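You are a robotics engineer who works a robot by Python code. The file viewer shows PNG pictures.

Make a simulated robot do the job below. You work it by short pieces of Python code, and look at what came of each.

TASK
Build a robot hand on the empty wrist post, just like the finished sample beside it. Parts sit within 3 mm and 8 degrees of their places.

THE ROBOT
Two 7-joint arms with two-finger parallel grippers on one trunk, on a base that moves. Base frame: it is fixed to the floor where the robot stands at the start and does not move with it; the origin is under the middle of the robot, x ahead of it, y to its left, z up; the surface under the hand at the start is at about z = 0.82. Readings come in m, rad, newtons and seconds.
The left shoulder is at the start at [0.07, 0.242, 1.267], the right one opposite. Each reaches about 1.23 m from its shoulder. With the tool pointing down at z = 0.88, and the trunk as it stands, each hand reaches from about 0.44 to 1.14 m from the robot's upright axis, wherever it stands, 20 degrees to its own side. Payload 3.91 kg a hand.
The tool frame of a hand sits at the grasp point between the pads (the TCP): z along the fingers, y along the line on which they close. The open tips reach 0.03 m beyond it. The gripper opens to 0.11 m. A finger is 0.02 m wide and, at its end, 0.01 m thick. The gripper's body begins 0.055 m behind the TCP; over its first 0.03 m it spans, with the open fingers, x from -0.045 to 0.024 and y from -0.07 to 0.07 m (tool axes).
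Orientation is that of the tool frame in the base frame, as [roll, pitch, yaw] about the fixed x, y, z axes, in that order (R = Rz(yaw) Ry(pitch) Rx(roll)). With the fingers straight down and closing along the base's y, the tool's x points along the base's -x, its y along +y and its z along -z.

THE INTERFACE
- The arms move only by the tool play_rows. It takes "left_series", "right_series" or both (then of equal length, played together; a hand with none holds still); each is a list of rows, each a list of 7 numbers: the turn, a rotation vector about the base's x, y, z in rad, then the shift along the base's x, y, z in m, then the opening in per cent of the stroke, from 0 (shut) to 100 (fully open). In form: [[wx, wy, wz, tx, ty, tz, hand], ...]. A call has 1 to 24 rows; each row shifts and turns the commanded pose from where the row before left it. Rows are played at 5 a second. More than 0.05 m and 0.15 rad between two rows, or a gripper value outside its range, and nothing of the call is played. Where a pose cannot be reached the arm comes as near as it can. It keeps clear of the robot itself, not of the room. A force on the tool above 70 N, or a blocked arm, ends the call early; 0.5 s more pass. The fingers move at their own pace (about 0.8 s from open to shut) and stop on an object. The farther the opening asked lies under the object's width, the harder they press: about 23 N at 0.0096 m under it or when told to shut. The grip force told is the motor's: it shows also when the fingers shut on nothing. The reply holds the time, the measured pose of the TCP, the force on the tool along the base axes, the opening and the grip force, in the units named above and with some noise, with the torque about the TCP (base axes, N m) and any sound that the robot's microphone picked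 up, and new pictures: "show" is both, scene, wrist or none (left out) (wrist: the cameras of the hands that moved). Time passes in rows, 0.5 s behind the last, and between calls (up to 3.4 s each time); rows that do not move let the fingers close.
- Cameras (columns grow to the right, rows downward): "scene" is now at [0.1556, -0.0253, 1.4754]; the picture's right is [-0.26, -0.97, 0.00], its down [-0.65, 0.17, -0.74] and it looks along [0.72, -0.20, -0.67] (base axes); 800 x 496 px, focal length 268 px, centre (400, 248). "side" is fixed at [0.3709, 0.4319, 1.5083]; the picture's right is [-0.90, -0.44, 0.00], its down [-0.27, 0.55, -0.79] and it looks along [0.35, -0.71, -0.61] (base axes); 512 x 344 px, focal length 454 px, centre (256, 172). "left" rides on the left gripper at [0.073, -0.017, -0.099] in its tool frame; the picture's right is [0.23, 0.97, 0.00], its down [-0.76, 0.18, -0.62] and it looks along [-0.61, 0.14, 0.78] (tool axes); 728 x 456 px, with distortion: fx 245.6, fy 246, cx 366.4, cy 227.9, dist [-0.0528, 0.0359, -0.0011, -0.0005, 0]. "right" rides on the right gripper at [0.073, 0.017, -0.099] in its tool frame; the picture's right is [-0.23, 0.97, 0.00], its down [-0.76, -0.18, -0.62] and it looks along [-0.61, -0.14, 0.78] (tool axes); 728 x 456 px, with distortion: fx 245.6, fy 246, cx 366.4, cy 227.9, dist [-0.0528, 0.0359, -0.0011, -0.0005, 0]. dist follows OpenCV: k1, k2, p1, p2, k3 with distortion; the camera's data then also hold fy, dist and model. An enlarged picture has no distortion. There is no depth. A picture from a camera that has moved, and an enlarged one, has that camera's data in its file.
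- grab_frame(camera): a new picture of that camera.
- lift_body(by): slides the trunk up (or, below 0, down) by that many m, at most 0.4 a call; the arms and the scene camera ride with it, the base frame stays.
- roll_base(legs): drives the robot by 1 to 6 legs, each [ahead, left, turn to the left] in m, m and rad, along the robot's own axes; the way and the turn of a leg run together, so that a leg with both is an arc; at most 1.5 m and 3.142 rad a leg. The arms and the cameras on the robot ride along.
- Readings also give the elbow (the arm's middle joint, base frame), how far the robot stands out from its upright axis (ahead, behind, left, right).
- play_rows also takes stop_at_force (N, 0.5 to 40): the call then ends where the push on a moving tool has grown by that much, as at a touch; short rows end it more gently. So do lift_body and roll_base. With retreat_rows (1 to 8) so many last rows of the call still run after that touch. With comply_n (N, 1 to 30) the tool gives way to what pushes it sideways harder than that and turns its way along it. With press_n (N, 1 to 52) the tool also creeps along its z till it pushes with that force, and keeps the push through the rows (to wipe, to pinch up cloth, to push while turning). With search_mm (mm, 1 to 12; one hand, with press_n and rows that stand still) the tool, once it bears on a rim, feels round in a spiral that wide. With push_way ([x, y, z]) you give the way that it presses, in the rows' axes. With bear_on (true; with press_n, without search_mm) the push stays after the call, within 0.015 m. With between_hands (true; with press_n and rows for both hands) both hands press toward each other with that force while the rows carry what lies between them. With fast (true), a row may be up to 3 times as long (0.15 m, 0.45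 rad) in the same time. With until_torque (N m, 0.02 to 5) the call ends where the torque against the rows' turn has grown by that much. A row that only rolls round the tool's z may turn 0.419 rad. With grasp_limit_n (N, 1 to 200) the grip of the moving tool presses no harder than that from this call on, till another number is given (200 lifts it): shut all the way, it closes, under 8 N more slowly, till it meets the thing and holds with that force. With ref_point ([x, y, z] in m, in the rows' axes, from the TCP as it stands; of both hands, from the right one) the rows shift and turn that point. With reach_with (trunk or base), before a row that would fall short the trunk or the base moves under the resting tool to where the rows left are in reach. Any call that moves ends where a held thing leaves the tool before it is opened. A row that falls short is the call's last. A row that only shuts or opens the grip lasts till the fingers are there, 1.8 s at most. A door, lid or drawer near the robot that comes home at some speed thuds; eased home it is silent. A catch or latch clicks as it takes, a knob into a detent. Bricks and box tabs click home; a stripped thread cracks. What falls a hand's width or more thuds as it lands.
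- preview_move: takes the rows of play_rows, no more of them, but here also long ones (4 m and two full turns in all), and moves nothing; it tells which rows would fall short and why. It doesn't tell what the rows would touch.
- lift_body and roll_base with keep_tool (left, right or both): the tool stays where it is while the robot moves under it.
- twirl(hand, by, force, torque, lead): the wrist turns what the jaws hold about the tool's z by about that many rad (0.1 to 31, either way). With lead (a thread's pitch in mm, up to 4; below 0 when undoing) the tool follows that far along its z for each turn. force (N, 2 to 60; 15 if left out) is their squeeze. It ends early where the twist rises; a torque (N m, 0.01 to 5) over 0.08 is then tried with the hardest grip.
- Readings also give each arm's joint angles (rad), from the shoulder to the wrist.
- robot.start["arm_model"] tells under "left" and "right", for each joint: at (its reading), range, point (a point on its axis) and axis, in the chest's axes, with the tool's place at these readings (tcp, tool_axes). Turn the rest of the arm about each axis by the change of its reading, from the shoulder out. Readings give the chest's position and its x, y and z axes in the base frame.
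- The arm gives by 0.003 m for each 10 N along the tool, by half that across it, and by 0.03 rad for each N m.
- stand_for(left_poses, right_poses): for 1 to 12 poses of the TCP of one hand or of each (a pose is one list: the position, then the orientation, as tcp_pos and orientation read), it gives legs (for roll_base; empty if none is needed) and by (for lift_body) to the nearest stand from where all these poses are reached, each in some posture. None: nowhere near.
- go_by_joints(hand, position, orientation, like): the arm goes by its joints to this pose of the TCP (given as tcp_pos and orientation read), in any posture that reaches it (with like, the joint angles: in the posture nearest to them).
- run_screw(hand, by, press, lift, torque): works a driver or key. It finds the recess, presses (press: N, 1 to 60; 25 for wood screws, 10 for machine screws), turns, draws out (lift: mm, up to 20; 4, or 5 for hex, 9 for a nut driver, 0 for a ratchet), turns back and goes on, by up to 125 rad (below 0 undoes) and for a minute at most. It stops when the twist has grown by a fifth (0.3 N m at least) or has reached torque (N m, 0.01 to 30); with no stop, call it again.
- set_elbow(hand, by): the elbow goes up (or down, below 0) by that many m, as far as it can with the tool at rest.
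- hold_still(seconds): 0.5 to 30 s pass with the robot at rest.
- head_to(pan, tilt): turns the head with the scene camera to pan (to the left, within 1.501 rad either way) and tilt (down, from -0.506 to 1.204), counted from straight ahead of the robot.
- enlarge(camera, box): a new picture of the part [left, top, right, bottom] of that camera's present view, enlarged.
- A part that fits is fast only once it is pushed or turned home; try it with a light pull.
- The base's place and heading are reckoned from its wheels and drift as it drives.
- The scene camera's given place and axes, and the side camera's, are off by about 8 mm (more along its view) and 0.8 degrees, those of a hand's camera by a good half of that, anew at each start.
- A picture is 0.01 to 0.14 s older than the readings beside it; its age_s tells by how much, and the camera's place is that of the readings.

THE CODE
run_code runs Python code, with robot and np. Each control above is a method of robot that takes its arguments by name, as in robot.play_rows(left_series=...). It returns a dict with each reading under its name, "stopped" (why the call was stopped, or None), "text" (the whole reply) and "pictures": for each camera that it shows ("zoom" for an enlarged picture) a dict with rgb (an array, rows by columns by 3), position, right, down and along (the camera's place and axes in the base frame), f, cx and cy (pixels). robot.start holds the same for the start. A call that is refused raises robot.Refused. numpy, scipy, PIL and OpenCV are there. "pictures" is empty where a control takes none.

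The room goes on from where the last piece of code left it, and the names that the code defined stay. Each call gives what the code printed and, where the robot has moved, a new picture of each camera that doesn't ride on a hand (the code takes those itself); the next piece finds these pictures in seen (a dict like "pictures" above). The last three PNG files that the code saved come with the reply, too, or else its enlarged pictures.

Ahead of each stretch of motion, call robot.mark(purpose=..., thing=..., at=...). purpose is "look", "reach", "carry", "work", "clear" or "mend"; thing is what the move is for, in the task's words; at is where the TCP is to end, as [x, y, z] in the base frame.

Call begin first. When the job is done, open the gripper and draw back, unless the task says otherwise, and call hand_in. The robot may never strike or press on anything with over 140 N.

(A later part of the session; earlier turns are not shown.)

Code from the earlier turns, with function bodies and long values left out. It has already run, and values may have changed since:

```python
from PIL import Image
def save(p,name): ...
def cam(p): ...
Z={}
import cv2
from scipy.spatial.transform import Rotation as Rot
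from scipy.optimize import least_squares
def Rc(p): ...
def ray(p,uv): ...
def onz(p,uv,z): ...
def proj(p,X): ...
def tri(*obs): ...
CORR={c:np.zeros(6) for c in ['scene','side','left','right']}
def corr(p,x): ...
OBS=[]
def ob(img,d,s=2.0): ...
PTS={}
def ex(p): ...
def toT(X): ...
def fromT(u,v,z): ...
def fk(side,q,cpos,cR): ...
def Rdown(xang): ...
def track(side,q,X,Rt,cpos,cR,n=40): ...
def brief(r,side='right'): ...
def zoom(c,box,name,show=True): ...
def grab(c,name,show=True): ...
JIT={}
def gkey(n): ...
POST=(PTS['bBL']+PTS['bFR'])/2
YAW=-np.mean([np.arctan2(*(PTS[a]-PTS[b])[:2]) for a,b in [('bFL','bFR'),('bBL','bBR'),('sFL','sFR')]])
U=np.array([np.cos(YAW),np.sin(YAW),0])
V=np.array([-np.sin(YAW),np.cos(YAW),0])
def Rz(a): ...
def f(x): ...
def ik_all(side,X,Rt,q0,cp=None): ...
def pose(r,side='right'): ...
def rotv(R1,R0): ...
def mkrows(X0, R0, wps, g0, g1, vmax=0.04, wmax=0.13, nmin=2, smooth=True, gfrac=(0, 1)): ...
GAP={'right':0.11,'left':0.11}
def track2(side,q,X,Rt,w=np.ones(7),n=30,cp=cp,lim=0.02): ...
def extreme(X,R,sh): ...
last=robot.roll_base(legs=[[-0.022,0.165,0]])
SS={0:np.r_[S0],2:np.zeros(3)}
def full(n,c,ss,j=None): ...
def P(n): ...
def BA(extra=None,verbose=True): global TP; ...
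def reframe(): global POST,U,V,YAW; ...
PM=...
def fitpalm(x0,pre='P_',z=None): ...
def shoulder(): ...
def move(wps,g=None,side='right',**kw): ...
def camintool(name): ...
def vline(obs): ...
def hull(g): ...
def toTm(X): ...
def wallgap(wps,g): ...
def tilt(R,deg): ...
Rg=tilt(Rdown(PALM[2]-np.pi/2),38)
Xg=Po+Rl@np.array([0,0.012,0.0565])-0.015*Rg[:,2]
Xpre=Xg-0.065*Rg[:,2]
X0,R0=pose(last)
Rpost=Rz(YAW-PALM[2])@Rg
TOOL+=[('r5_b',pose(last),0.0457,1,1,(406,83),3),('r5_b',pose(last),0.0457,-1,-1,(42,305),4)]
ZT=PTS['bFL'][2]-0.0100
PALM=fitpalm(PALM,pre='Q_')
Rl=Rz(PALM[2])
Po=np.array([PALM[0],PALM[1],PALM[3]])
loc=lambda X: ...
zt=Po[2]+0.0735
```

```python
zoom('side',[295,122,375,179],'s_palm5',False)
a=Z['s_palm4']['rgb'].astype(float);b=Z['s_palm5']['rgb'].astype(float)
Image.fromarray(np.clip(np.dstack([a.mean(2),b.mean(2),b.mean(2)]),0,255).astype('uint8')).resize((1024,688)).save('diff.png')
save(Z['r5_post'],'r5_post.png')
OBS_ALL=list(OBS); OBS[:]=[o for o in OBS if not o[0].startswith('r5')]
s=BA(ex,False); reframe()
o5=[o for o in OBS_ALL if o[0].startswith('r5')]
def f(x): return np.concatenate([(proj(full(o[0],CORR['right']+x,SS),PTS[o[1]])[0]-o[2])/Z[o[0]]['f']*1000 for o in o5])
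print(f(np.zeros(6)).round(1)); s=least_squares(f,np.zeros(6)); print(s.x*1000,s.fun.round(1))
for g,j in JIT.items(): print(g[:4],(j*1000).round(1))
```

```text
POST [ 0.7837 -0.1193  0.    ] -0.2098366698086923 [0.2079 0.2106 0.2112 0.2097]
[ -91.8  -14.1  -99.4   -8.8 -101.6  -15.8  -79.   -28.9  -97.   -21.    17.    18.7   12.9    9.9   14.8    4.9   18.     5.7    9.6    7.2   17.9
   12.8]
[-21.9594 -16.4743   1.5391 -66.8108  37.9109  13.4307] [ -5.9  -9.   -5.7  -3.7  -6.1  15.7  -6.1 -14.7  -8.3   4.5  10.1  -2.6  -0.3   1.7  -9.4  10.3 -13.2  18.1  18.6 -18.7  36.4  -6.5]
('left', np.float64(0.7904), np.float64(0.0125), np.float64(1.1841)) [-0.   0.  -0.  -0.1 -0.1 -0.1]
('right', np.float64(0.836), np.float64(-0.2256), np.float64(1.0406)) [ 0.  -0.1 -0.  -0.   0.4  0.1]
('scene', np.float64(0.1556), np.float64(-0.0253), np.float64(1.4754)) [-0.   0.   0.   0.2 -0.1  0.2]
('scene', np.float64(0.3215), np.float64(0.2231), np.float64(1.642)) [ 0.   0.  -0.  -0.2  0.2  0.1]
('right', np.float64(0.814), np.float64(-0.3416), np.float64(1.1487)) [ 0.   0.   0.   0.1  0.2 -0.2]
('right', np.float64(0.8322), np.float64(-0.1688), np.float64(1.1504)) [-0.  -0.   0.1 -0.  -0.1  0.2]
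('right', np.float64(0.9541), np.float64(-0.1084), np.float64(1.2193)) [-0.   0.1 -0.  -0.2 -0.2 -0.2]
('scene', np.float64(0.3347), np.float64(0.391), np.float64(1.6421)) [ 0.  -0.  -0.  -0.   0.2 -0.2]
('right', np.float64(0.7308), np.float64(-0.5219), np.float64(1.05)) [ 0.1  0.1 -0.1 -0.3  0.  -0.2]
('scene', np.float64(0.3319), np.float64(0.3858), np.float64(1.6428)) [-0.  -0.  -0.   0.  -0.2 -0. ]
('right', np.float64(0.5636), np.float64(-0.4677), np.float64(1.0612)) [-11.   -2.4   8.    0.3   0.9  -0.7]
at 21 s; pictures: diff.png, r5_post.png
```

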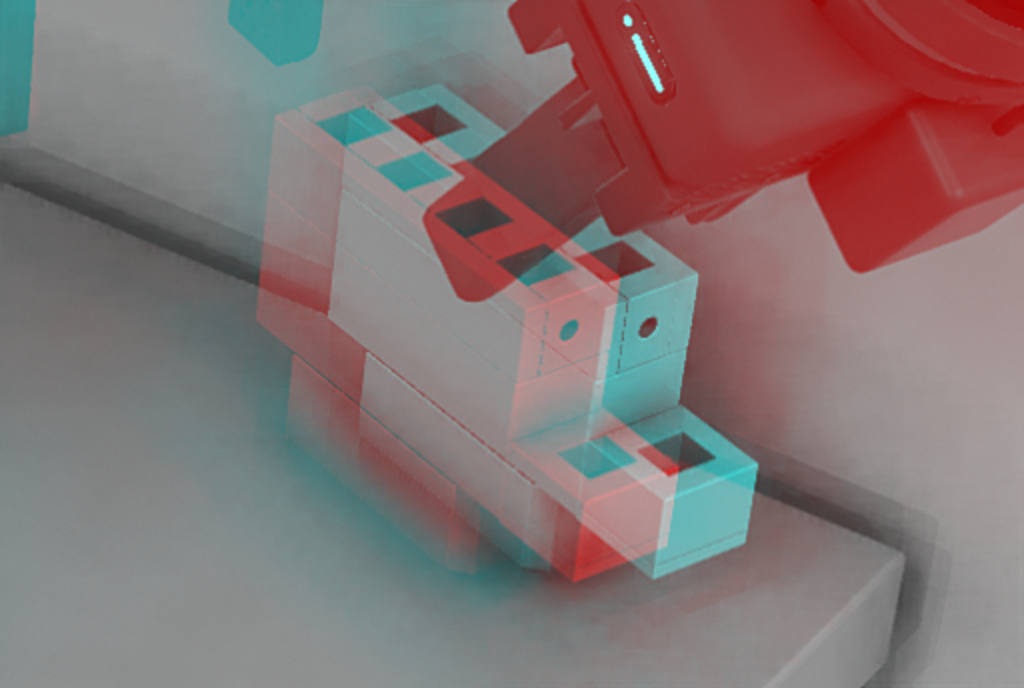

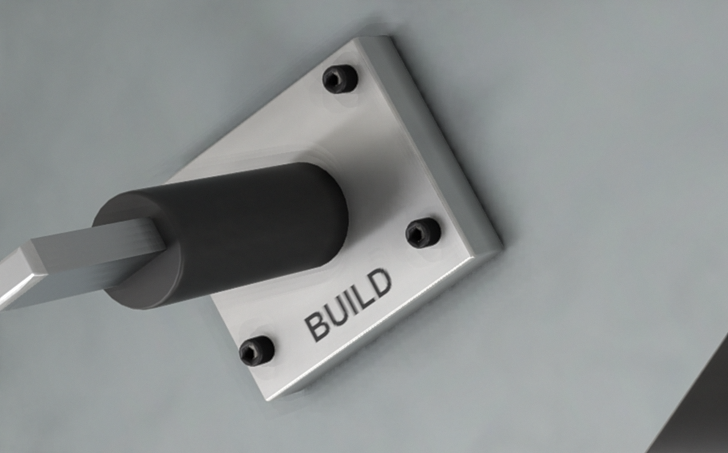

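```python
r=robot.hold_still(seconds=1.0); last=r; brief(r)
zoom('side',[295,122,375,179],'s_palm6'); zoom('right',[325,62,445,152],'r6_a'); zoom('right',[340,150,460,240],'r6_b')
print(np.abs(Z['s_palm6']['rgb'].astype(float)-Z['s_palm5']['rgb']).mean(), np.abs(Z['s_palm4']['rgb'].astype(float)-Z['s_palm5']['rgb']).mean())
print(cam(Z['r6_a']),cam(Z['r5_a']))
```

```text
t 22.0 stopped None
right tcp [ 0.5751 -0.4559  0.9393] T [-0.1339 -0.3726  0.9393] ori [-3.138, -0.67, -0.591] F [0.6, -0.2, 0.2] M [0.01, 0.0, 0.0] gap 0.0457 grip 0.1
q [0.243, 1.628, -1.025, 1.724, 0.428, -0.356, -1.686] elbowT [-0.6079 -0.3342  1.4463] base [0.2043, 0.4628, -0.216] chest [0.2161, 0.4545, 1.444]
   left_mean force : [-0.02, 0.16, -0.04]
   right_mean force : [-0.12, 0.07, -0.06]
   stops so far : 1
1.1582863977713178 31.661920118701552
{'position': [0.5637, -0.4676, 1.0609], 'right': [-0.6882, -0.7111, -0.1438], 'down': [-0.7202, 0.6936, 0.0168], 'along': [0.0878, 0.1152, -0.9895], 'f': 1205.4, 'cx': 270.4, 'cy': 826.6, 'age_s': 0.11} {'position': [0.5636, -0.4677, 1.0612], 'right': [-0.6884, -0.711, -0.1435], 'down': [-0.7201, 0.6937, 0.0165], 'along': [0.0878, 0.1147, -0.9895], 'f': 1205.4, 'cx': 270.4, 'cy': 826.6, 'age_s': 0.108}
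at 22 s; pictures: scene, side, s_palm6.png, r6_a.png, r6_b.png
```

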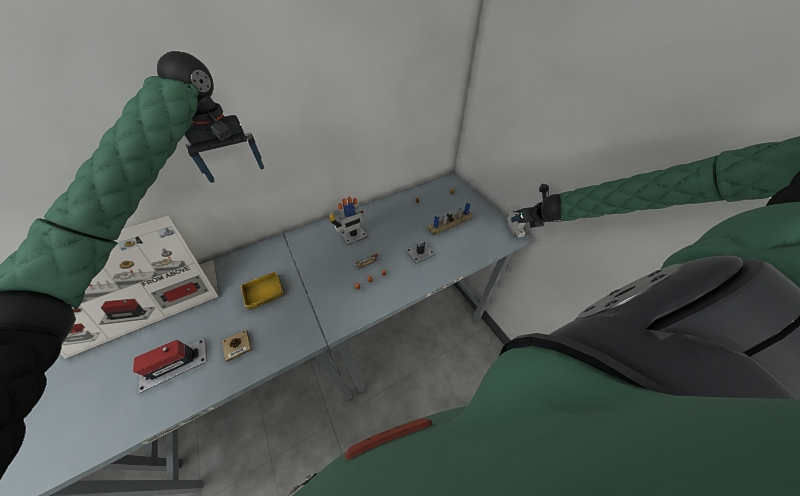

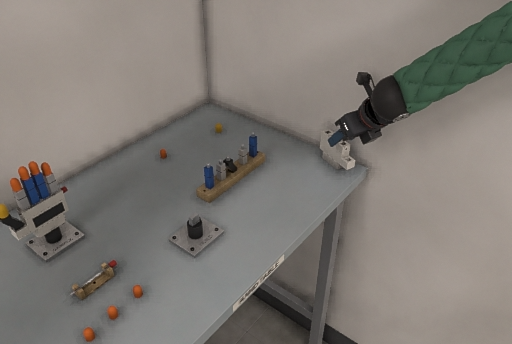

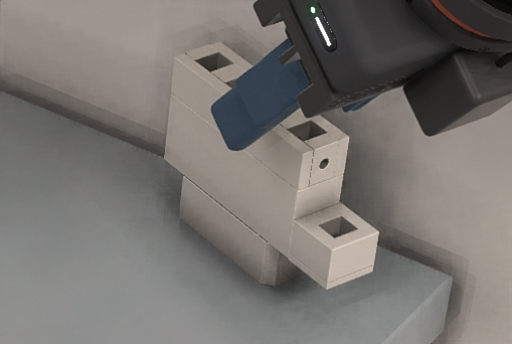

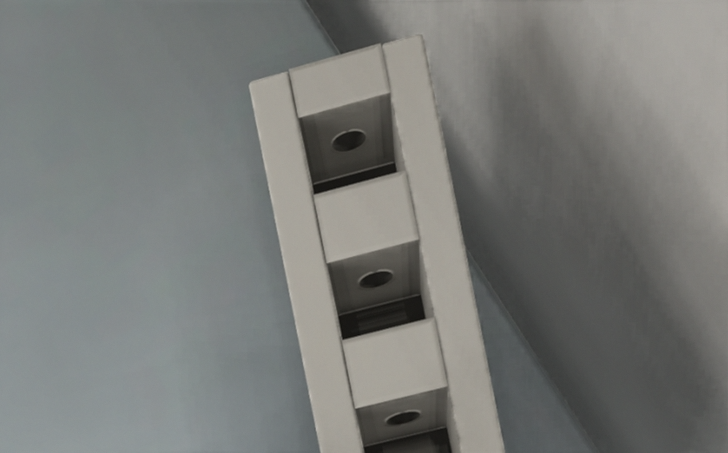

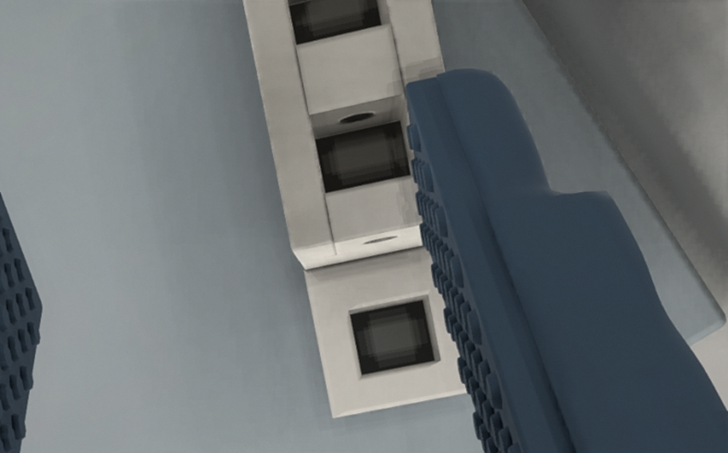

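```python
zoom('right',[0,25,250,225],'r6_rack'); zoom('right',[0,240,120,355],'r6_post')
ob('r6_a',dict(R_bf=(249,84),R_ff=(423,35)))
ob('r6_b',dict(R_bn=(292,250),R_t1=(333,418),R_hole=(381,240)))
ob('s_palm6',dict(R_bn=(303,152),R_fn=(349,137),R_bf=(174,57),R_ff=(220,42),R_hole=(323,163),R_t1=(332,251),R_t2=(379,233),R_bfl=(164,158)))
PALM=fitpalm(PALM,pre='R_'); print(toT([PALM[0],PALM[1],PALM[3]]),np.degrees(PALM[2]-YAW))
for k in ['f5','f4','f3','f2','rs2','rFR']: print(k,proj(P('r6_rack'),PTS[k]))
for k in ['bBR','bFR','bFL','bpFR','bpFL','bpBR']: print(k,proj(P('r6_post'),PTS[k]))
```

```text
[ 0.6132 -0.5017  0.9954  0.817 ] [ 0.   0.7 -0.2  0.5 -0.2  0.2 -0.4 -1.4 -0.7 -0.7  0.6  0.9  1.  -0.2  0.7 -0.6  0.5 -0.9  1.   0.4  0.6 -0.6  0.4 -0.6  0.3 -0.2]
[-0.087  -0.4095  0.817 ] 69.05544937239398
f5 [[327.8984  58.3279]]
f4 [[291.6814 155.7104]]
f3 [[201.6973 248.1637]]
f2 [[140.4092 285.6242]]
rs2 [[534.2616 137.2991]]
rFR [[571.8564 168.4038]]
bBR [[345.9905  79.4218]]
bFR [[428.9597 231.9666]]
bFL [[263.6016 350.0411]]
bpFR [[482.3381 255.3833]]
bpFL [[276.8532 398.2098]]
bpBR [[366.5829  39.2008]]
at 22 s; pictures: r6_rack.png, r6_post.png
```

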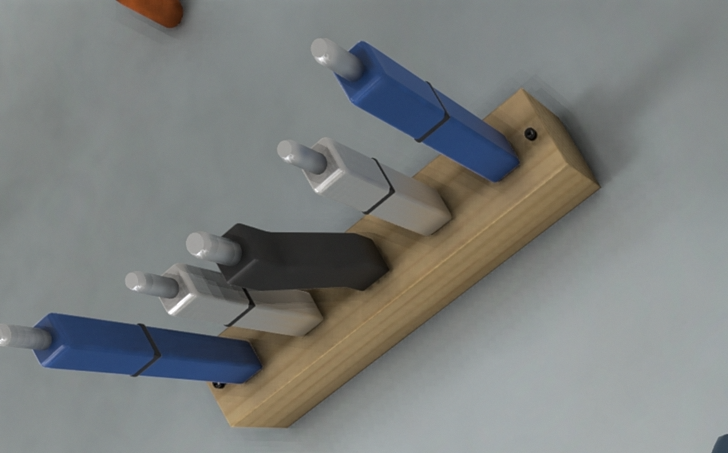

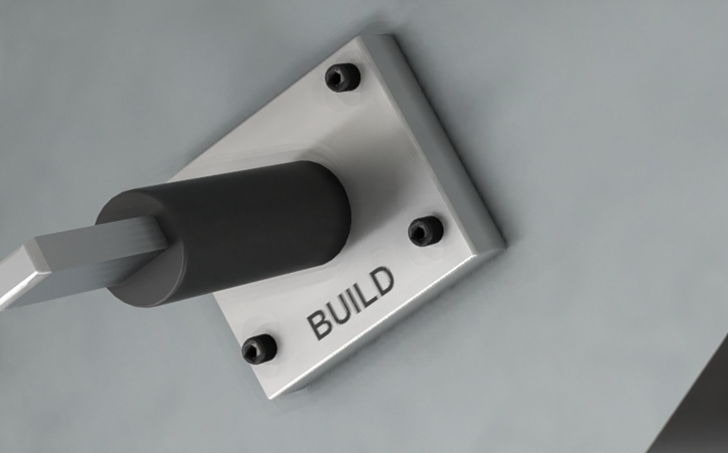

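```python
ob('r6_rack',dict(f5=(321,47),f4=(287,150),f3=(196,244),f2=(133,281),rs2=(530,133),rFR=(563,161)),2.5)
ob('r6_post',dict(bBR=(337,77),bFR=(420,232),bFL=(253,351),bpFR=(474,254),bpFL=(269,398),bpBR=(360,36)),3)
s=BA(ex); reframe(); ZT=PTS['bFL'][2]-0.0100
PALM=fitpalm(PALM,pre='R_'); Rl=Rz(PALM[2]); Po=np.array([PALM[0],PALM[1],PALM[3]]); print(toT(Po),ZT)
zt=Po[2]+0.0735
for im,uvs,z in [('r6_a',[(299,118),(391,93),(314,194),(405,171),(328,263),(419,239),(343,340),(433,318),(356,409),(447,386)],zt),('r6_b',[(297,44),(390,24),(309,116),(402,94),(325,193)],zt),('r6_b',[(350,311),(430,295),(362,376),(441,360),(333,418)],Po[2]+0.0415)]:
    print([loc(onz(P(im),uv,z))[:2].tolist() for uv in uvs])
Rg=tilt(Rdown(PALM[2]-np.pi/2),55)
Xg=Po+Rl@np.array([0,0.022,0.0565])-0.016*Rg[:,2]; Xpre=Xg-0.06*Rg[:,2]
print(wallgap([(Xpre,Rg),(Xg,Rg)],0.038),toT(Xg),toT(Xpre))
X0,R0=pose(last); Rpost=Rz(YAW-PALM[2])@Rg
print(robot.preview_move(right_series=[[*rotv(Rg,R0),*(Xpre-X0),40],[0,0,0,*(Xg-Xpre),40],[0,0,0,0,0,0.1,20],[*rotv(Rpost,Rg),*(fromT(0,0.035,0.98)-Xg-[0,0,0.1]),20],[0,0,0,0,0,-0.06,20]])['text'])
```

```text
scene [1.03 5.7  2.15] [-0.16  0.01  0.55] sd [2.1 2.1 2.1] [0.12 0.11 0.1 ]
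side [ 0.91 -0.61  4.33] [ 0.47 -0.1  -0.2 ] sd [2.8 3.1 2.1] [0.17 0.15 0.12]
left [-0.79  2.56 -2.39] [-0.22 -0.06 -0.1 ] sd [1.5 1.8 1.5] [0.25 0.21 0.17]
right [-3.4  -0.71  4.14] [-0.57  0.45  0.02] sd [0.3 0.6 0.8] [0.12 0.08 0.08]
SS {0: array([-0.0004,  0.0008,  0.0009]), 2: array([0.0004, 0.0001, 0.0009])} TP [0.0093 0.0001 0.029 ] post sd [0.5  0.63 1.  ]
res c4_post rFL [3.6969 0.7683]
res r6_rack rFR [4.9266 2.3324]
POST [ 0.7833 -0.1193  0.    ] -0.2084087898946439 [0.2073 0.2085 0.2099 0.208 ]
[ 0.6125 -0.5013  0.9972  0.8184] [-0.3 -0.3 -0.1 -0.5  0.   0.8 -0.4 -0.8 -0.5 -0.3  0.5  1.4  0.9  0.3  0.5 -0.   0.3 -0.3  0.9  0.9  0.6 -0.2  0.3 -0.2  0.2  0.4]
[-0.0881 -0.4091  0.8184] 0.8189007731311349
[[6.2, -35.6], [-6.4, -35.5], [6.2, -25.1], [-6.3, -24.9], [6.1, -15.5], [-6.4, -15.6], [6.1, -4.9], [-6.2, -4.8], [6.2, 4.6], [-6.3, 4.5]]
[[6.1, 15.1], [-6.3, 15.3], [6.3, 24.8], [-6.1, 24.7], [6.2, 35.3]]
[[6.0, 50.1], [-6.7, 50.1], [6.1, 60.6], [-6.4, 60.5], [11.9, 66.3]]
[np.float64(0.0245), np.float64(0.0069)] [-0.1209 -0.3965  0.884 ] [-0.1668 -0.379   0.9185]
every row is in reach
at 22 s; pictures: scene, side
```

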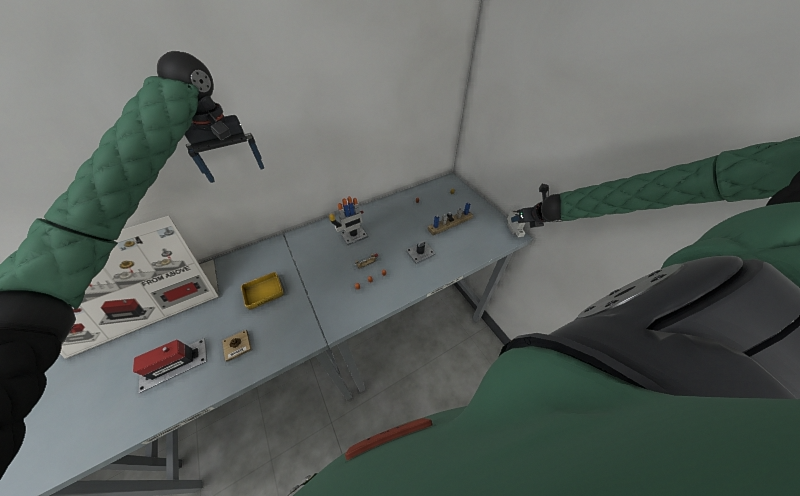

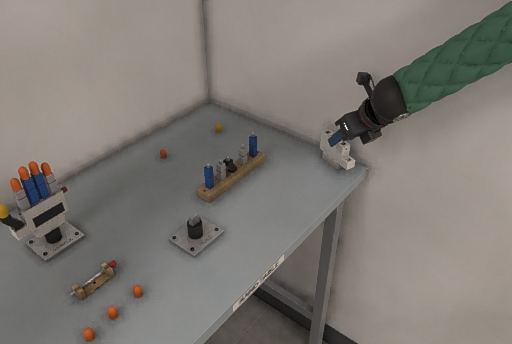

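```python
robot.mark(purpose="reach",thing="palm",at=Xg.tolist())
move([(Xpre,Rg)],g=0.037,vmax=0.02,wmax=0.07,hold=2)
grab('right','r7'); camintool('r7'); zoom('side',[295,122,375,179],'s_palm7')
print(np.round(loc(pose(last)[0]),1),np.round(loc(Xpre),1), np.degrees(rotv(pose(last)[1],Rg)@Rl))
def overlay(name,segs=(),pts=(),out=None,col=(255,0,0)):
    im=np.ascontiguousarray(Z[name]['rgb'].astype('uint8').copy()); p=P(name)
    for a,b in segs:
        uv=proj(p,np.linspace(a,b,8))
        cv2.polylines(im,[np.round(uv*16).astype(np.int32)],False,col,1,cv2.LINE_AA,4)
    for X in pts:
        uv=proj(p,X)[0]; cv2.drawMarker(im,tuple(np.round(uv).astype(int).tolist()),(0,255,0),cv2.MARKER_CROSS,9,1)
    Image.fromarray(im).save((out or name)+'.png')
def rect(c,ea,eb): 
    q=[c+ea+eb,c+ea-eb,c-ea-eb,c-ea+eb]; return [(q[i],q[(i+1)%4]) for i in range(4)]
def palmsegs(Po,Rl):
    A,B,C=Rl.T; s=rect(Po+.0735*C,.012*A,.042*B)+rect(Po+.0415*C+.054*B,.012*A,.012*B)
    for b in(-.03,-.01,.01,.03): s+=rect(Po+.0735*C+b*B,.00625*A,.00525*B)
    return s+rect(Po+.0415*C+.0553*B,.00625*A,.00525*B)
zoom('right',[290,80,470,260],'r7_z',False); overlay('r7_z',palmsegs(Po,Rl))
```

```text
t 24.1 stopped None
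right tcp [ 0.5406 -0.4559  0.9179] T [-0.1678 -0.3795  0.9179] ori [3.132, -0.958, -0.563] F [-0.3, -0.1, -0.1] M [0.0, 0.0, 0.01] gap 0.0367 grip 0.0
q [0.272, 1.62, -1.223, 1.73, -0.642, -0.513, -0.682] elbowT [-0.6117 -0.3372  1.4385] base [0.2043, 0.4628, -0.216] chest [0.2158, 0.4545, 1.444]
   left_mean force : [0.1, 0.04, -0.04]
   right_mean force : [-0.35, 0.14, 0.22]
   right joints allow a turn about the tool's z of : [3.665, -2.269]
   stops so far : 1
err mm (u,v,z) [-1.  -0.5 -0.6] rot err deg [-0.21  0.26  0.16] rows 8
cam in tool [ 0.0713  0.0164 -0.0966]
[-0.8 85.  99.5] [ -0.   84.3 100.1] [0.109  0.3163 0.1561]
at 24 s; pictures: scene, side, r7.png, s_palm7.png, r7_z.png
```

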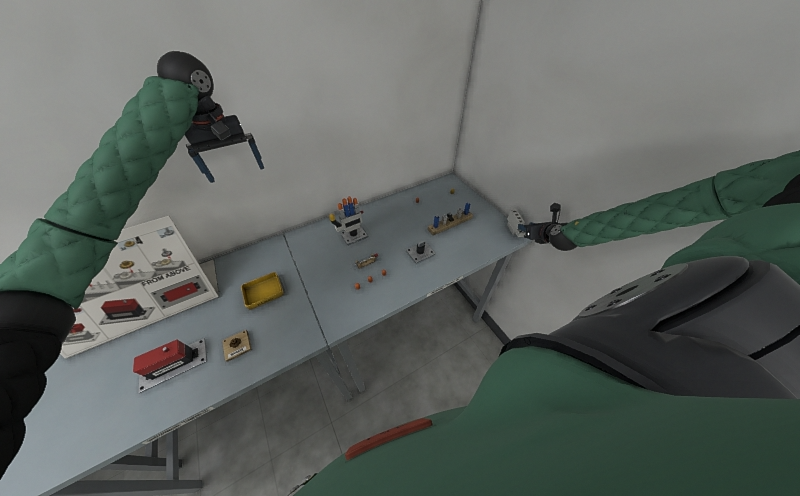

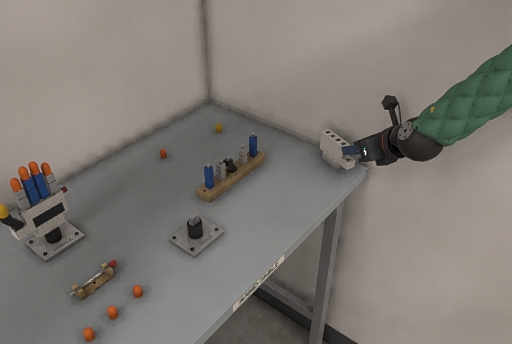

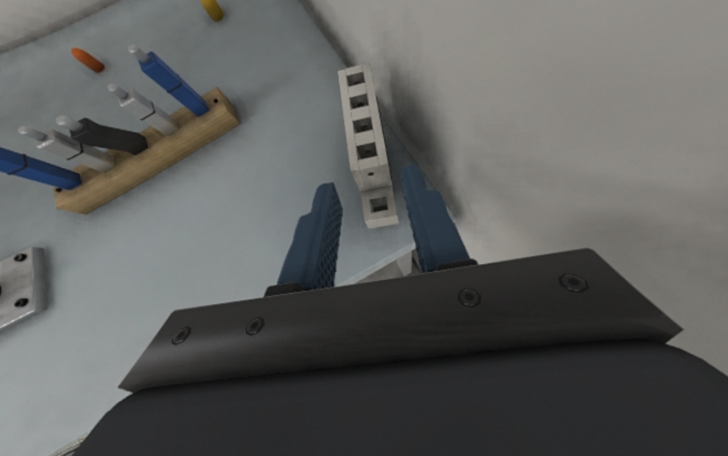

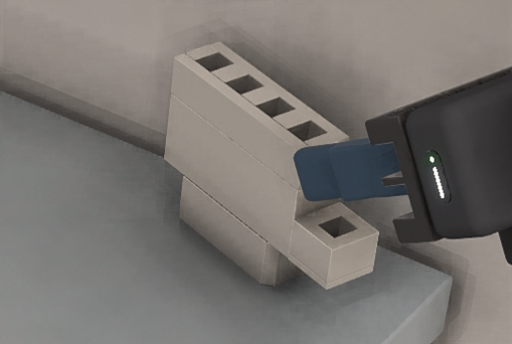

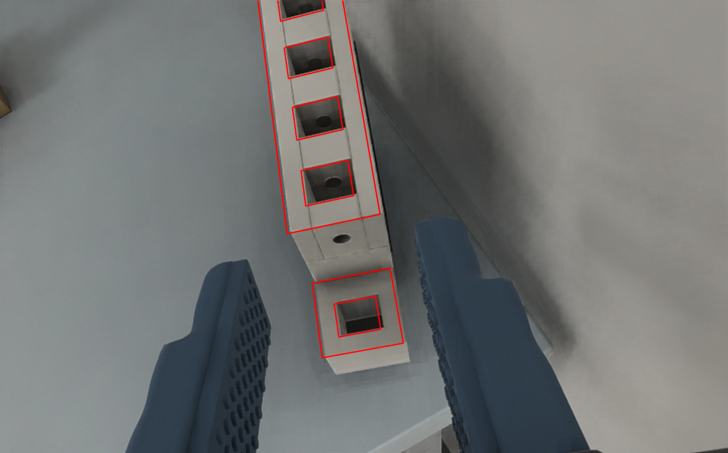

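```python
Xg=Po+Rl@np.array([0,0.021,0.062])-0.016*Rg[:,2]
r=move([(Xg,Rg)],vmax=0.02,stop_at_force=6)
def grip(g,side='right',hold=0,**kw):
    global last
    rows=[[0,0,0,0,0,0,float(g/0.11*100)]]*(1+hold)
    last=robot.play_rows(**{side+'_series':rows},**kw); GAP[side]=g; brief(last,side); return last
if r['stopped'] is None:
    grip(0.0,hold=1)
    print(loc(pose(last)[0]),loc(Xg))
zoom('side',[295,122,375,179],'s_palm8'); zoom('right',[290,60,470,260],'r8_z',False); overlay('r8_z',palmsegs(Po,Rl))
```

```text
t 26.9 stopped None
right tcp [ 0.5861 -0.4816  0.8894] T [-0.1179 -0.3952  0.8894] ori [-3.136, -0.958, -0.575] F [-0.4, 0.3, -0.5] M [0.0, 0.01, 0.0] gap 0.0367 grip 0.1
q [0.304, 1.52, -1.178, 1.599, -0.597, -0.431, -0.763] elbowT [-0.5949 -0.3326  1.389 ] base [0.2043, 0.4628, -0.216] chest [0.2162, 0.4543, 1.444]
   right joints allow a turn about the tool's z of : [3.84, -2.269]
   stops so far : 1
err mm (u,v,z) [ 2.   1.7 -0.1] rot err deg [ 0.21 -0.01  0.18] rows 4
t 27.6 stopped None
right tcp [ 0.5865 -0.4819  0.8895] T [-0.1175 -0.3955  0.8895] ori [-3.137, -0.955, -0.574] F [0.8, -0.9, 1.2] M [-0.07, -0.01, 0.01] gap 0.0238 grip 22.9
q [0.305, 1.518, -1.176, 1.597, -0.593, -0.428, -0.766] elbowT [-0.5949 -0.3326  1.389 ] base [0.2043, 0.4628, -0.216] chest [0.2161, 0.4545, 1.444]
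   left_mean force : [-0.14, 0.05, 0.09]
   right_mean force : [-0.31, -0.39, 0.74]
   right joints allow a turn about the tool's z of : [3.84, -2.269]
   stops so far : 1
[ 2.2 32.3 71.1] [ 0.  34.1 71.2]
at 28 s; pictures: scene, side, s_palm8.png, r8_z.png
```

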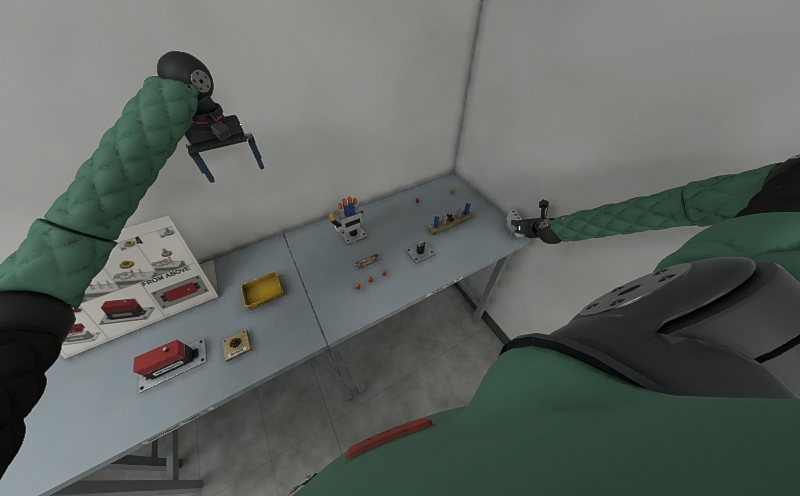

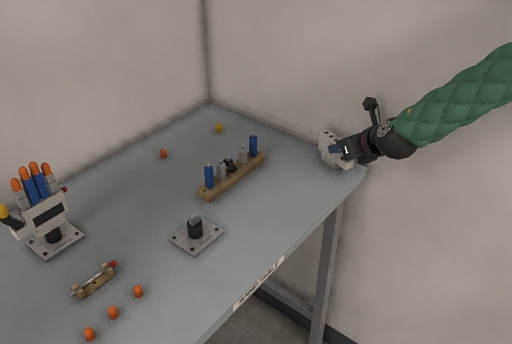

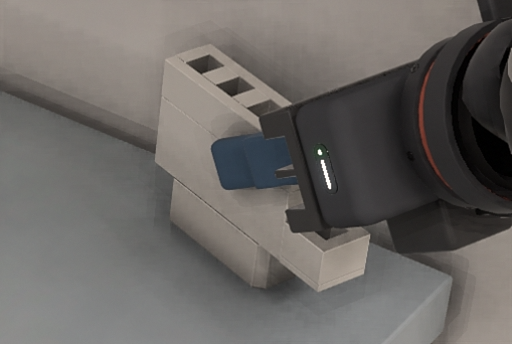

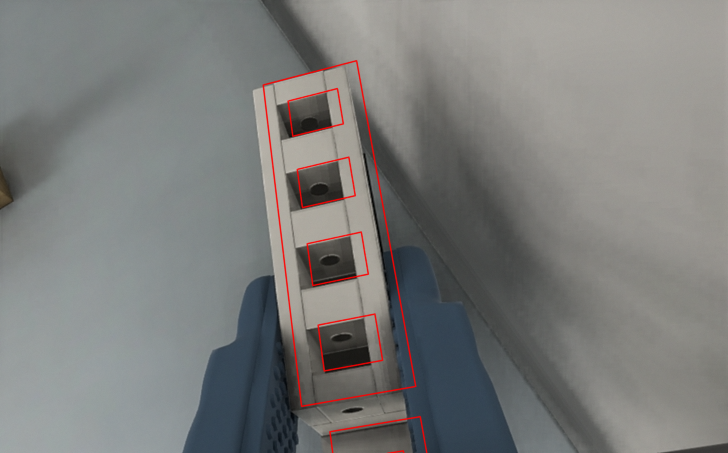

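```python
def fit6(obs,X0,R0,prior=None):
    # obs: (img, local point, uv, sigma)
    def f(x):
        R=Rot.from_rotvec(x[3:]).as_matrix()@R0
        r=[(proj(P(im),X0+x[:3]+R@np.array(pl))[0]-np.array(uv))/sg for im,pl,uv,sg in obs]
        if prior is not None: r.append(x/np.array(prior))
        return np.concatenate(r)
    s=least_squares(f,np.zeros(6),x_scale=0.001); sd=np.sqrt(np.diag(np.linalg.pinv(s.jac.T@s.jac)))
    print('fit d mm',(s.x[:3]*1000).round(2),'deg',np.degrees(s.x[3:]).round(2),'sd',(sd[:3]*1000).round(2),np.degrees(sd[3:]).round(2),'res',s.fun.round(1))
    return X0+s.x[:3],Rot.from_rotvec(s.x[3:]).as_matrix()@R0
o=[('r8_z',PM['P_bf'],(253,89),2),('r8_z',PM['P_ff'],(346,66),2),('r8_z',PM['P_bn'],(289,408),2),('r8_z',PM['P_fn'],(403,389),2),('r8_z',PM['P_hole'],(352,410),2),
   ('s_palm8',PM['P_bf'],(165,59),2),('s_palm8',PM['P_ff'],(211,45),2),('s_palm8',PM['P_t1'],(323,254),2),('s_palm8',PM['P_t2'],(370,235),2),('s_palm8',PM['P_bfl'],(155,161),2)]
Pw,Rw=fit6(o,Po,Rl,prior=[.005,.005,.001,.02,.02,.03])
X,R=pose(last); HELD=(R.T@(Pw-X),R.T@Rw); print(HELD)
def toolfor(Xo,Ro,H=None):
    H=H or HELD; R=Ro@H[1].T; return Xo-R@H[0],R
RT=Rz(YAW); ZTEN=PTS['ten'][2]; print('tenon top',ZTEN)
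w1=toolfor(Pw+np.array([0,0,0.035])+0.008*V,Rw); w2=toolfor(fromT(-0.075,-0.36,0.893),Rz(-0.12)@Rw); w3=toolfor(fromT(-0.015,-0.07,0.905),Rz(0.15)@RT); w4=toolfor(fromT(0,0,ZTEN+0.012),RT)
print(wallgap([w1,w2,w3,w4],0.024))
robot.mark(purpose="carry",thing="palm onto the wrist post",at=toolfor(fromT(0,0,ZTEN-0.02),RT)[0].tolist())
move([w1,w2,w3,w4],vmax=0.032,wmax=0.11,hold=2)
grab('right','r9'); camintool('r9'); zoom('side',[150,165,250,255],'s9'); zoom('scene',[395,210,455,270],'c9')
```

```text
fit d mm [ 2.88  3.19 -1.  ] deg [ 0.71 -0.78  0.18] sd [0.53 0.91 0.41] [0.7  0.42 0.25] res [-0.6 -0.3 -0.8 -0.3  0.1 -0.2 -0.7 -0.4 -0.8 -1.5  1.8  0.4  1.5  0.   1.3  0.4  1.   1.3  0.5  0.5  0.6  0.6 -1.   0.6 -0.7  0.1]
(array([-0.0398, -0.0017,  0.0686]), array([[ 0.0124, -0.5815,  0.8134],
       [-0.9999, -0.0001,  0.0151],
       [-0.0087, -0.8135, -0.5815]]))
tenon top 0.8779557902606446
[np.float64(0.0097), np.float64(0.0177), np.float64(0.0618), np.float64(0.3751)]
t 32.1 stopped None
right tcp [ 0.787  -0.0876  0.9614] T [-0.0029  0.0318  0.9614] ori [3.102, -0.953, -1.747] F [-0.7, 0.2, -1.6] M [0.04, 0.0, 0.01] gap 0.0238 grip 22.6
q [1.129, 0.859, -1.705, 1.792, 0.672, -2.023, -0.581] elbowT [-0.2789 -0.1816  1.2776] base [0.2043, 0.4627, -0.216] chest [0.2196, 0.4557, 1.4451]
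   left_mean force : [-0.08, 0.13, 0.12]
   right_mean force : [-0.13, -0.23, -1.34]
   right joints allow a turn about the tool's z of : [3.491, -2.618]
   stops so far : 1
err mm (u,v,z) [-2.3 -0.9 -0.9] rot err deg [-0.09  0.48 -0.01] rows 19
cam in tool [ 0.0716  0.0176 -0.0992]
at 32 s; pictures: scene, side, r9.png, s9.png, c9.png
```

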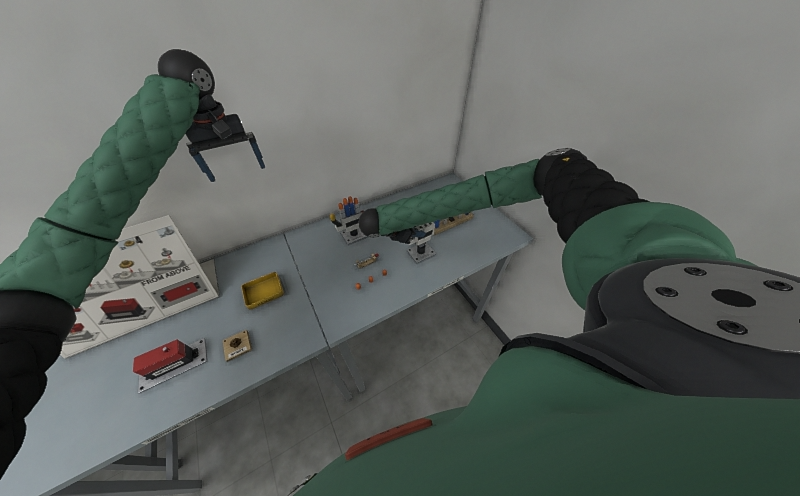

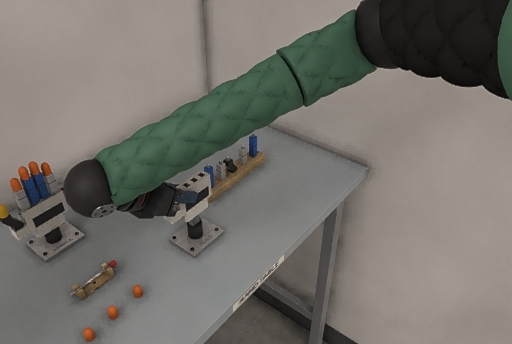

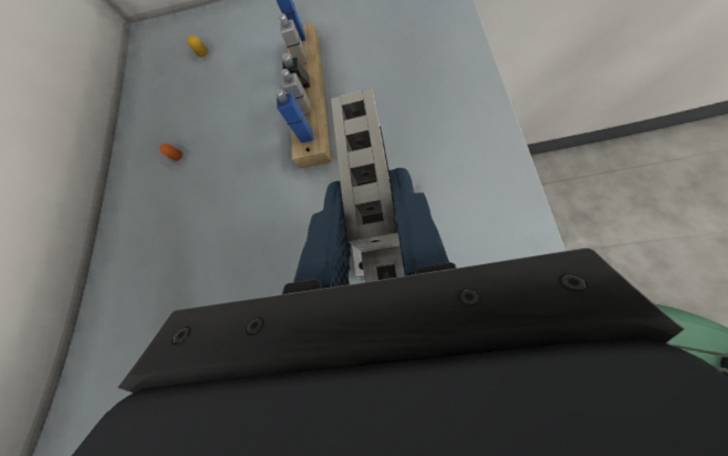

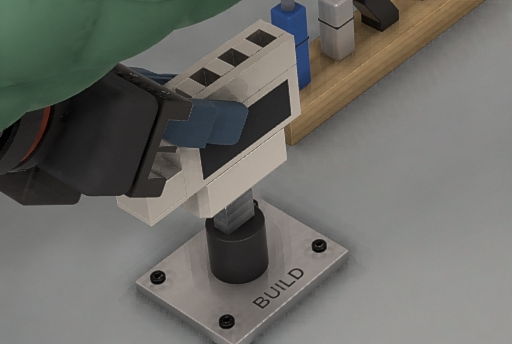

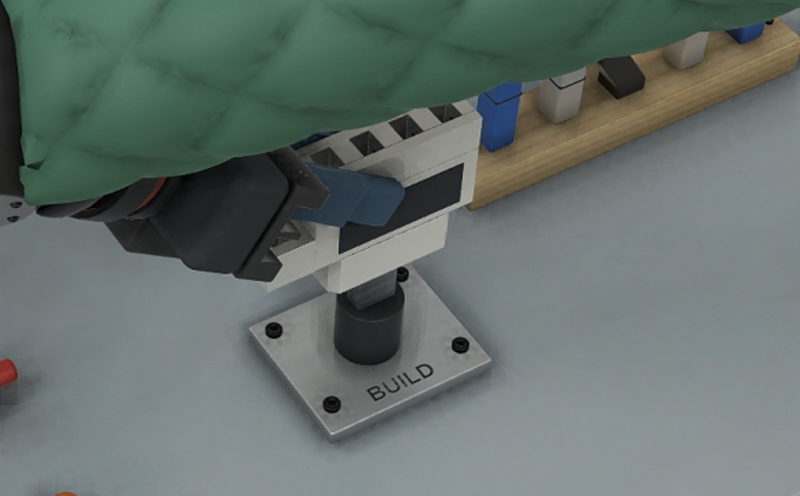

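```python
zoom('right',[290,60,470,260],'r9_z'); zoom('side',[160,168,240,225],'s9b'); zoom('right',[240,0,360,175],'r9_rack')
print(pose(last)[1].T@Rc(Z['r9']))
```

```text
[[-0.2255 -0.763  -0.6057]
 [ 0.9742 -0.1747 -0.1424]
 [ 0.0028 -0.6223  0.7828]]
at 32 s; pictures: r9_z.png, s9b.png, r9_rack.png
```

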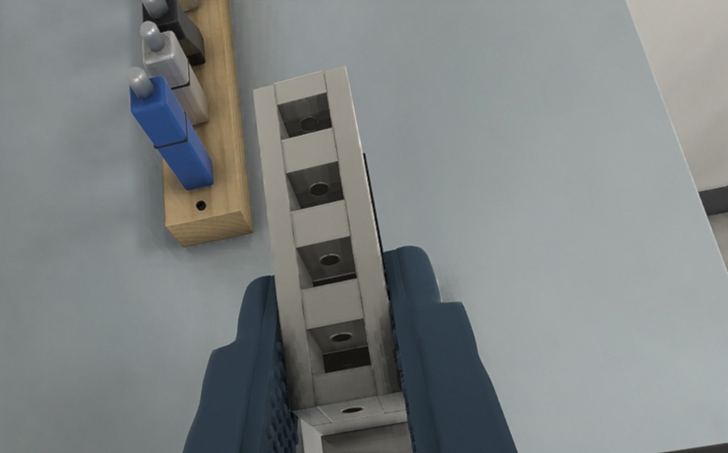

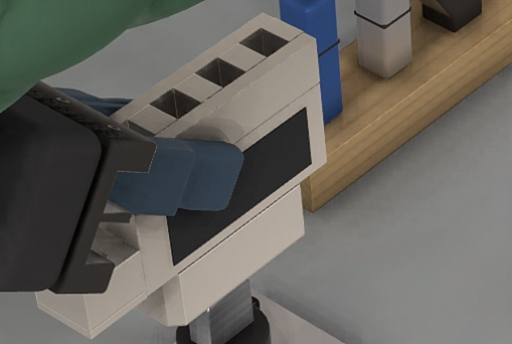

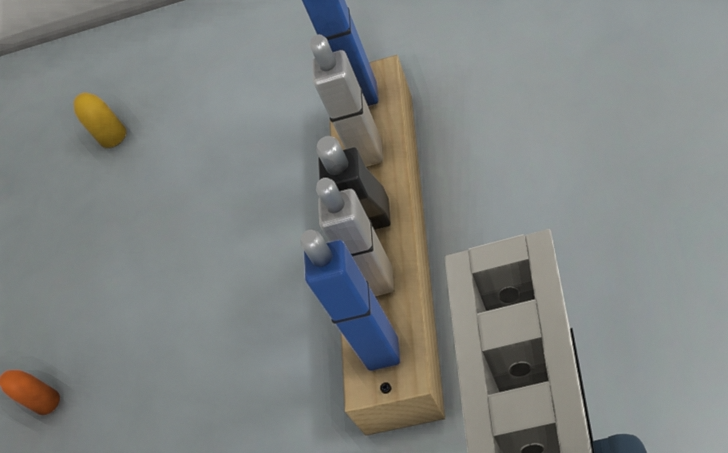

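```python
RCT=np.array([[-0.2270,-0.7612,-0.6074],[0.9739,-0.1763,-0.1429],[0.0016,-0.6240,0.7814]]);u_,_,vt=np.linalg.svd(RCT);RCT=u_@vt
CSP=np.array([0.0725,0.017,-0.0985])
def camtool(name):
    p=Z[name]; u_,_,vt=np.linalg.svd(Rc(p)); R=u_@vt@RCT.T; return np.array(p['position'])-R@CSP,R
TOOL=[(t[0],camtool(t[0]))+t[2:] for t in TOOL]
ob('r9_rack',dict(f1=(311,237),f2=(326,186),f3=(327,145),f4=(319,42),rs=(385,387),rBL=(345,412),rFL=(434,392),c5=(100,120),c4=(30,392)),2.5)
ob('s9',dict(bBL=(157,275),bFL=(226,319),bFR=(318,244),bpFR=(349,251)),1.5)
ob('c9',dict(bBL=(273,328),bFL=(331,402),bFR=(460,343),bpFR=(491,361),bpFL=(329,436)),2)
s=BA(ex); reframe(); RT=Rz(YAW); ZTEN=PTS['ten'][2]; print(ZTEN)
PM.update(P_t2l=(-.012,.066,.022),P_t1l=(.012,.066,.022),P_fnl=(-.012,.042,.022))
X,R=pose(last)
o=[('r9_z',PM['P_bf'],(253,90),2),('r9_z',PM['P_ff'],(346,66),2),('r9_z',PM['P_bn'],(290,410),2),('r9_z',PM['P_fn'],(403,391),2),('r9_z',PM['P_hole'],(352,410),2),
   ('s9b',PM['P_bf'],(263,12),2),('s9b',PM['P_ff'],(316,39),2),('s9b',PM['P_ffl'],(327,162),2),('s9b',PM['P_t2l'],(91,339),2),('s9b',PM['P_t1l'],(38,305),2),('s9b',PM['P_fnl'],(147,298),2),
   ('c9',PM['P_ff'],(481,115),2.5),('c9',PM['P_ffl'],(472,203),2.5),('c9',PM['P_t2l'],(269,293),2.5)]
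Pw,Rw=fit6(o,X+R@HELD[0],R@HELD[1]); print(toT(Pw),np.degrees(RT.T@rotv(Rw,RT)))
def tenon(): return rect(fromT(0,0,ZTEN),.006*U,.010*V)
overlay('s9',palmsegs(Pw,Rw)+rect(Pw,.012*Rw[:,0],.028*Rw[:,1])+tenon(),out='s9o')
```

```text
scene [1.18 5.68 2.03] [-0.17  0.01  0.48] sd [2. 2. 2.] [0.12 0.11 0.1 ]
side [ 1.69 -0.16  4.49] [ 0.5  -0.15 -0.25] sd [2.7 3.  2. ] [0.16 0.14 0.12]
left [-0.57  2.45 -2.42] [-0.2  -0.04 -0.16] sd [1.5 1.7 1.4] [0.24 0.21 0.17]
right [-3.06 -0.36  3.99] [-0.49  0.45 -0.06] sd [0.2 0.6 0.7] [0.11 0.08 0.08]
SS {0: array([-0.0008,  0.0008,  0.0006]), 2: array([0.0003, 0.0004, 0.0005])} TP [0.0095 0.0005 0.0288] post sd [0.46 0.6  0.78]
res c4_post rFL [3.9185 0.8018]
res r6_rack rFR [5.1837 2.2839]
POST [ 0.7826 -0.1195  0.    ] -0.20772382350021656 [0.2067 0.2083 0.2087 0.2072]
0.8780044310986577
fit d mm [-0.66  2.07  2.45] deg [0.65 0.4  0.44] sd [0.93 0.93 0.59] [0.59 0.74 0.24] res [-0.5 -0.1 -0.5 -0.1 -0.2  0.5  0.4 -0.1 -0.   0.1  0.2 -0.1  0.8 -0.2  0.5  0.1  0.1 -0.2 -0.   0.7  0.1 -0.5  0.4  1.5 -0.3 -0.3 -1.2 -0.1]
[-0.0033  0.0011  0.8916] [0.3682 0.976  0.3948]
at 32 s; pictures: s9o.png
```

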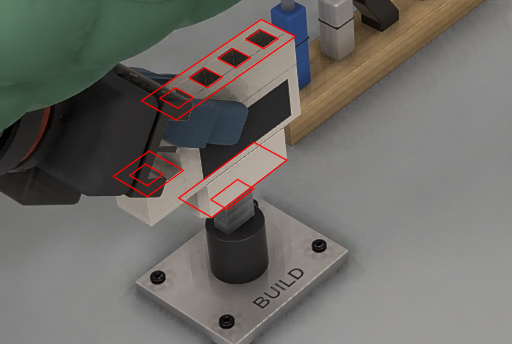

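```python
X,R=pose(last); HELD=(R.T@(Pw-X),R.T@Rw)
Rgoal=Rot.from_rotvec(0.3*rotv(Rw,RT)).as_matrix()@RT
robot.mark(purpose="carry",thing="palm onto the wrist post",at=toolfor(fromT(0,0,ZTEN-0.02),RT)[0].tolist())
r=move([toolfor(fromT(-0.0003,0,ZTEN+0.005),Rgoal),toolfor(fromT(-0.0003,0,ZTEN-0.022),Rgoal)],vmax=0.005,stop_at_force=6)
def heldpose():
    X,R=pose(last); return X+R@HELD[0],R@HELD[1]
print('palm',toT(heldpose()[0])); zoom('side',[150,165,250,255],'s10'); zoom('right',[290,60,470,260],'r10_z')
```

```text
t 34.3 stopped None
right tcp [ 0.7883 -0.0879  0.9286] T [-0.001   0.0321  0.9286] ori [3.129, -0.965, -1.776] F [-0.1, -1.4, 2.9] M [-0.11, -0.08, 0.05] gap 0.0238 grip 23.1
q [1.138, 0.829, -1.773, 1.74, 0.677, -1.972, -0.529] elbowT [-0.2712 -0.1714  1.2706] base [0.2043, 0.4628, -0.216] chest [0.2184, 0.4573, 1.4432]
   right joints allow a turn about the tool's z of : [3.491, -2.618]
   stops so far : 1
err mm (u,v,z) [-1.   0.7  3. ] rot err deg [-0.45 -0.13 -0.12] rows 9
palm [-0.0011  0.0002  0.8592]
at 34 s; pictures: scene, side, s10.png, r10_z.png
```

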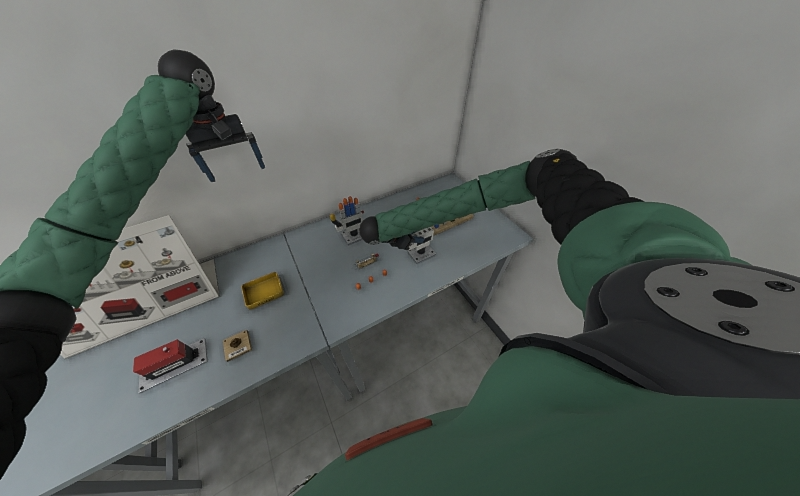

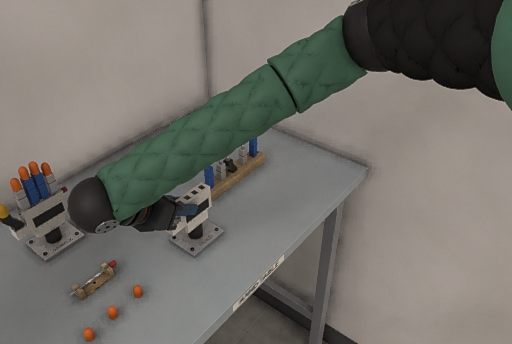

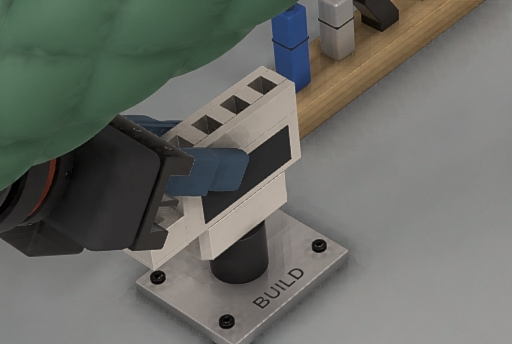

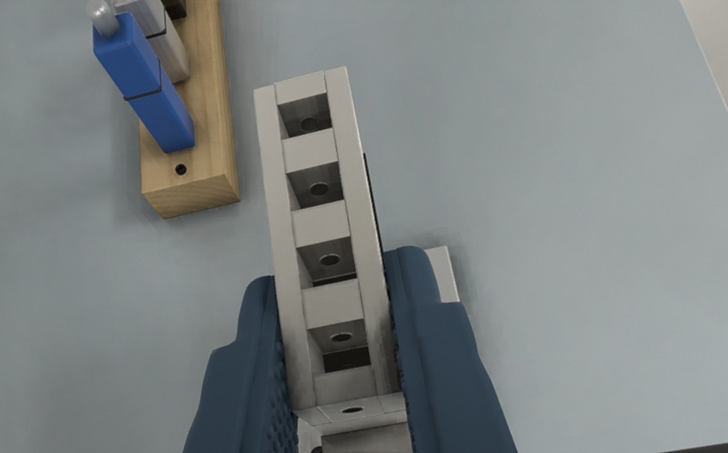

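```python
def press(n,way=(0,0,-1),rows=4,side='right',**kw):
    global last
    X0=pose(last,side)[0]
    last=robot.play_rows(**{side+'_series':[[0,0,0,0,0,0,GAP[side]/0.11*100]]*rows},press_n=n,push_way=[float(v) for v in way],**kw); brief(last,side)
    d=pose(last,side)[0]-X0; print('moved mm',(1000*np.array([d@U,d@V,d[2]])).round(1)); return last
robot.mark(purpose="work",thing="press the palm home on the post",at=(pose(last)[0]-[0,0,0.001]).tolist())
press(14,rows=5); print('palm',toT(heldpose()[0]))
zoom('side',[150,165,250,255],'s11'); zoom('right',[290,60,470,260],'r11_z')
```

```text
t 35.4 stopped None
right tcp [ 0.7884 -0.0877  0.9285] T [-0.0009  0.0323  0.9285] ori [3.129, -0.972, -1.774] F [-0.9, -1.1, 13.2] M [-0.26, 0.02, 0.04] gap 0.0238 grip 22.9
q [1.136, 0.826, -1.773, 1.735, 0.675, -1.976, -0.531] elbowT [-0.2685 -0.1699  1.2731] base [0.2043, 0.4628, -0.216] chest [0.2187, 0.4589, 1.4442]
   left_mean force : [0.24, 0.02, 0.07]
   right_mean force : [-0.79, -1.22, 11.14]
   right joints allow a turn about the tool's z of : [3.491, -2.618]
   stops so far : 1
moved mm [ 0.1  0.2 -0.1]
palm [-0.001  -0.      0.8593]
at 35 s; pictures: scene, side, s11.png, r11_z.png
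```

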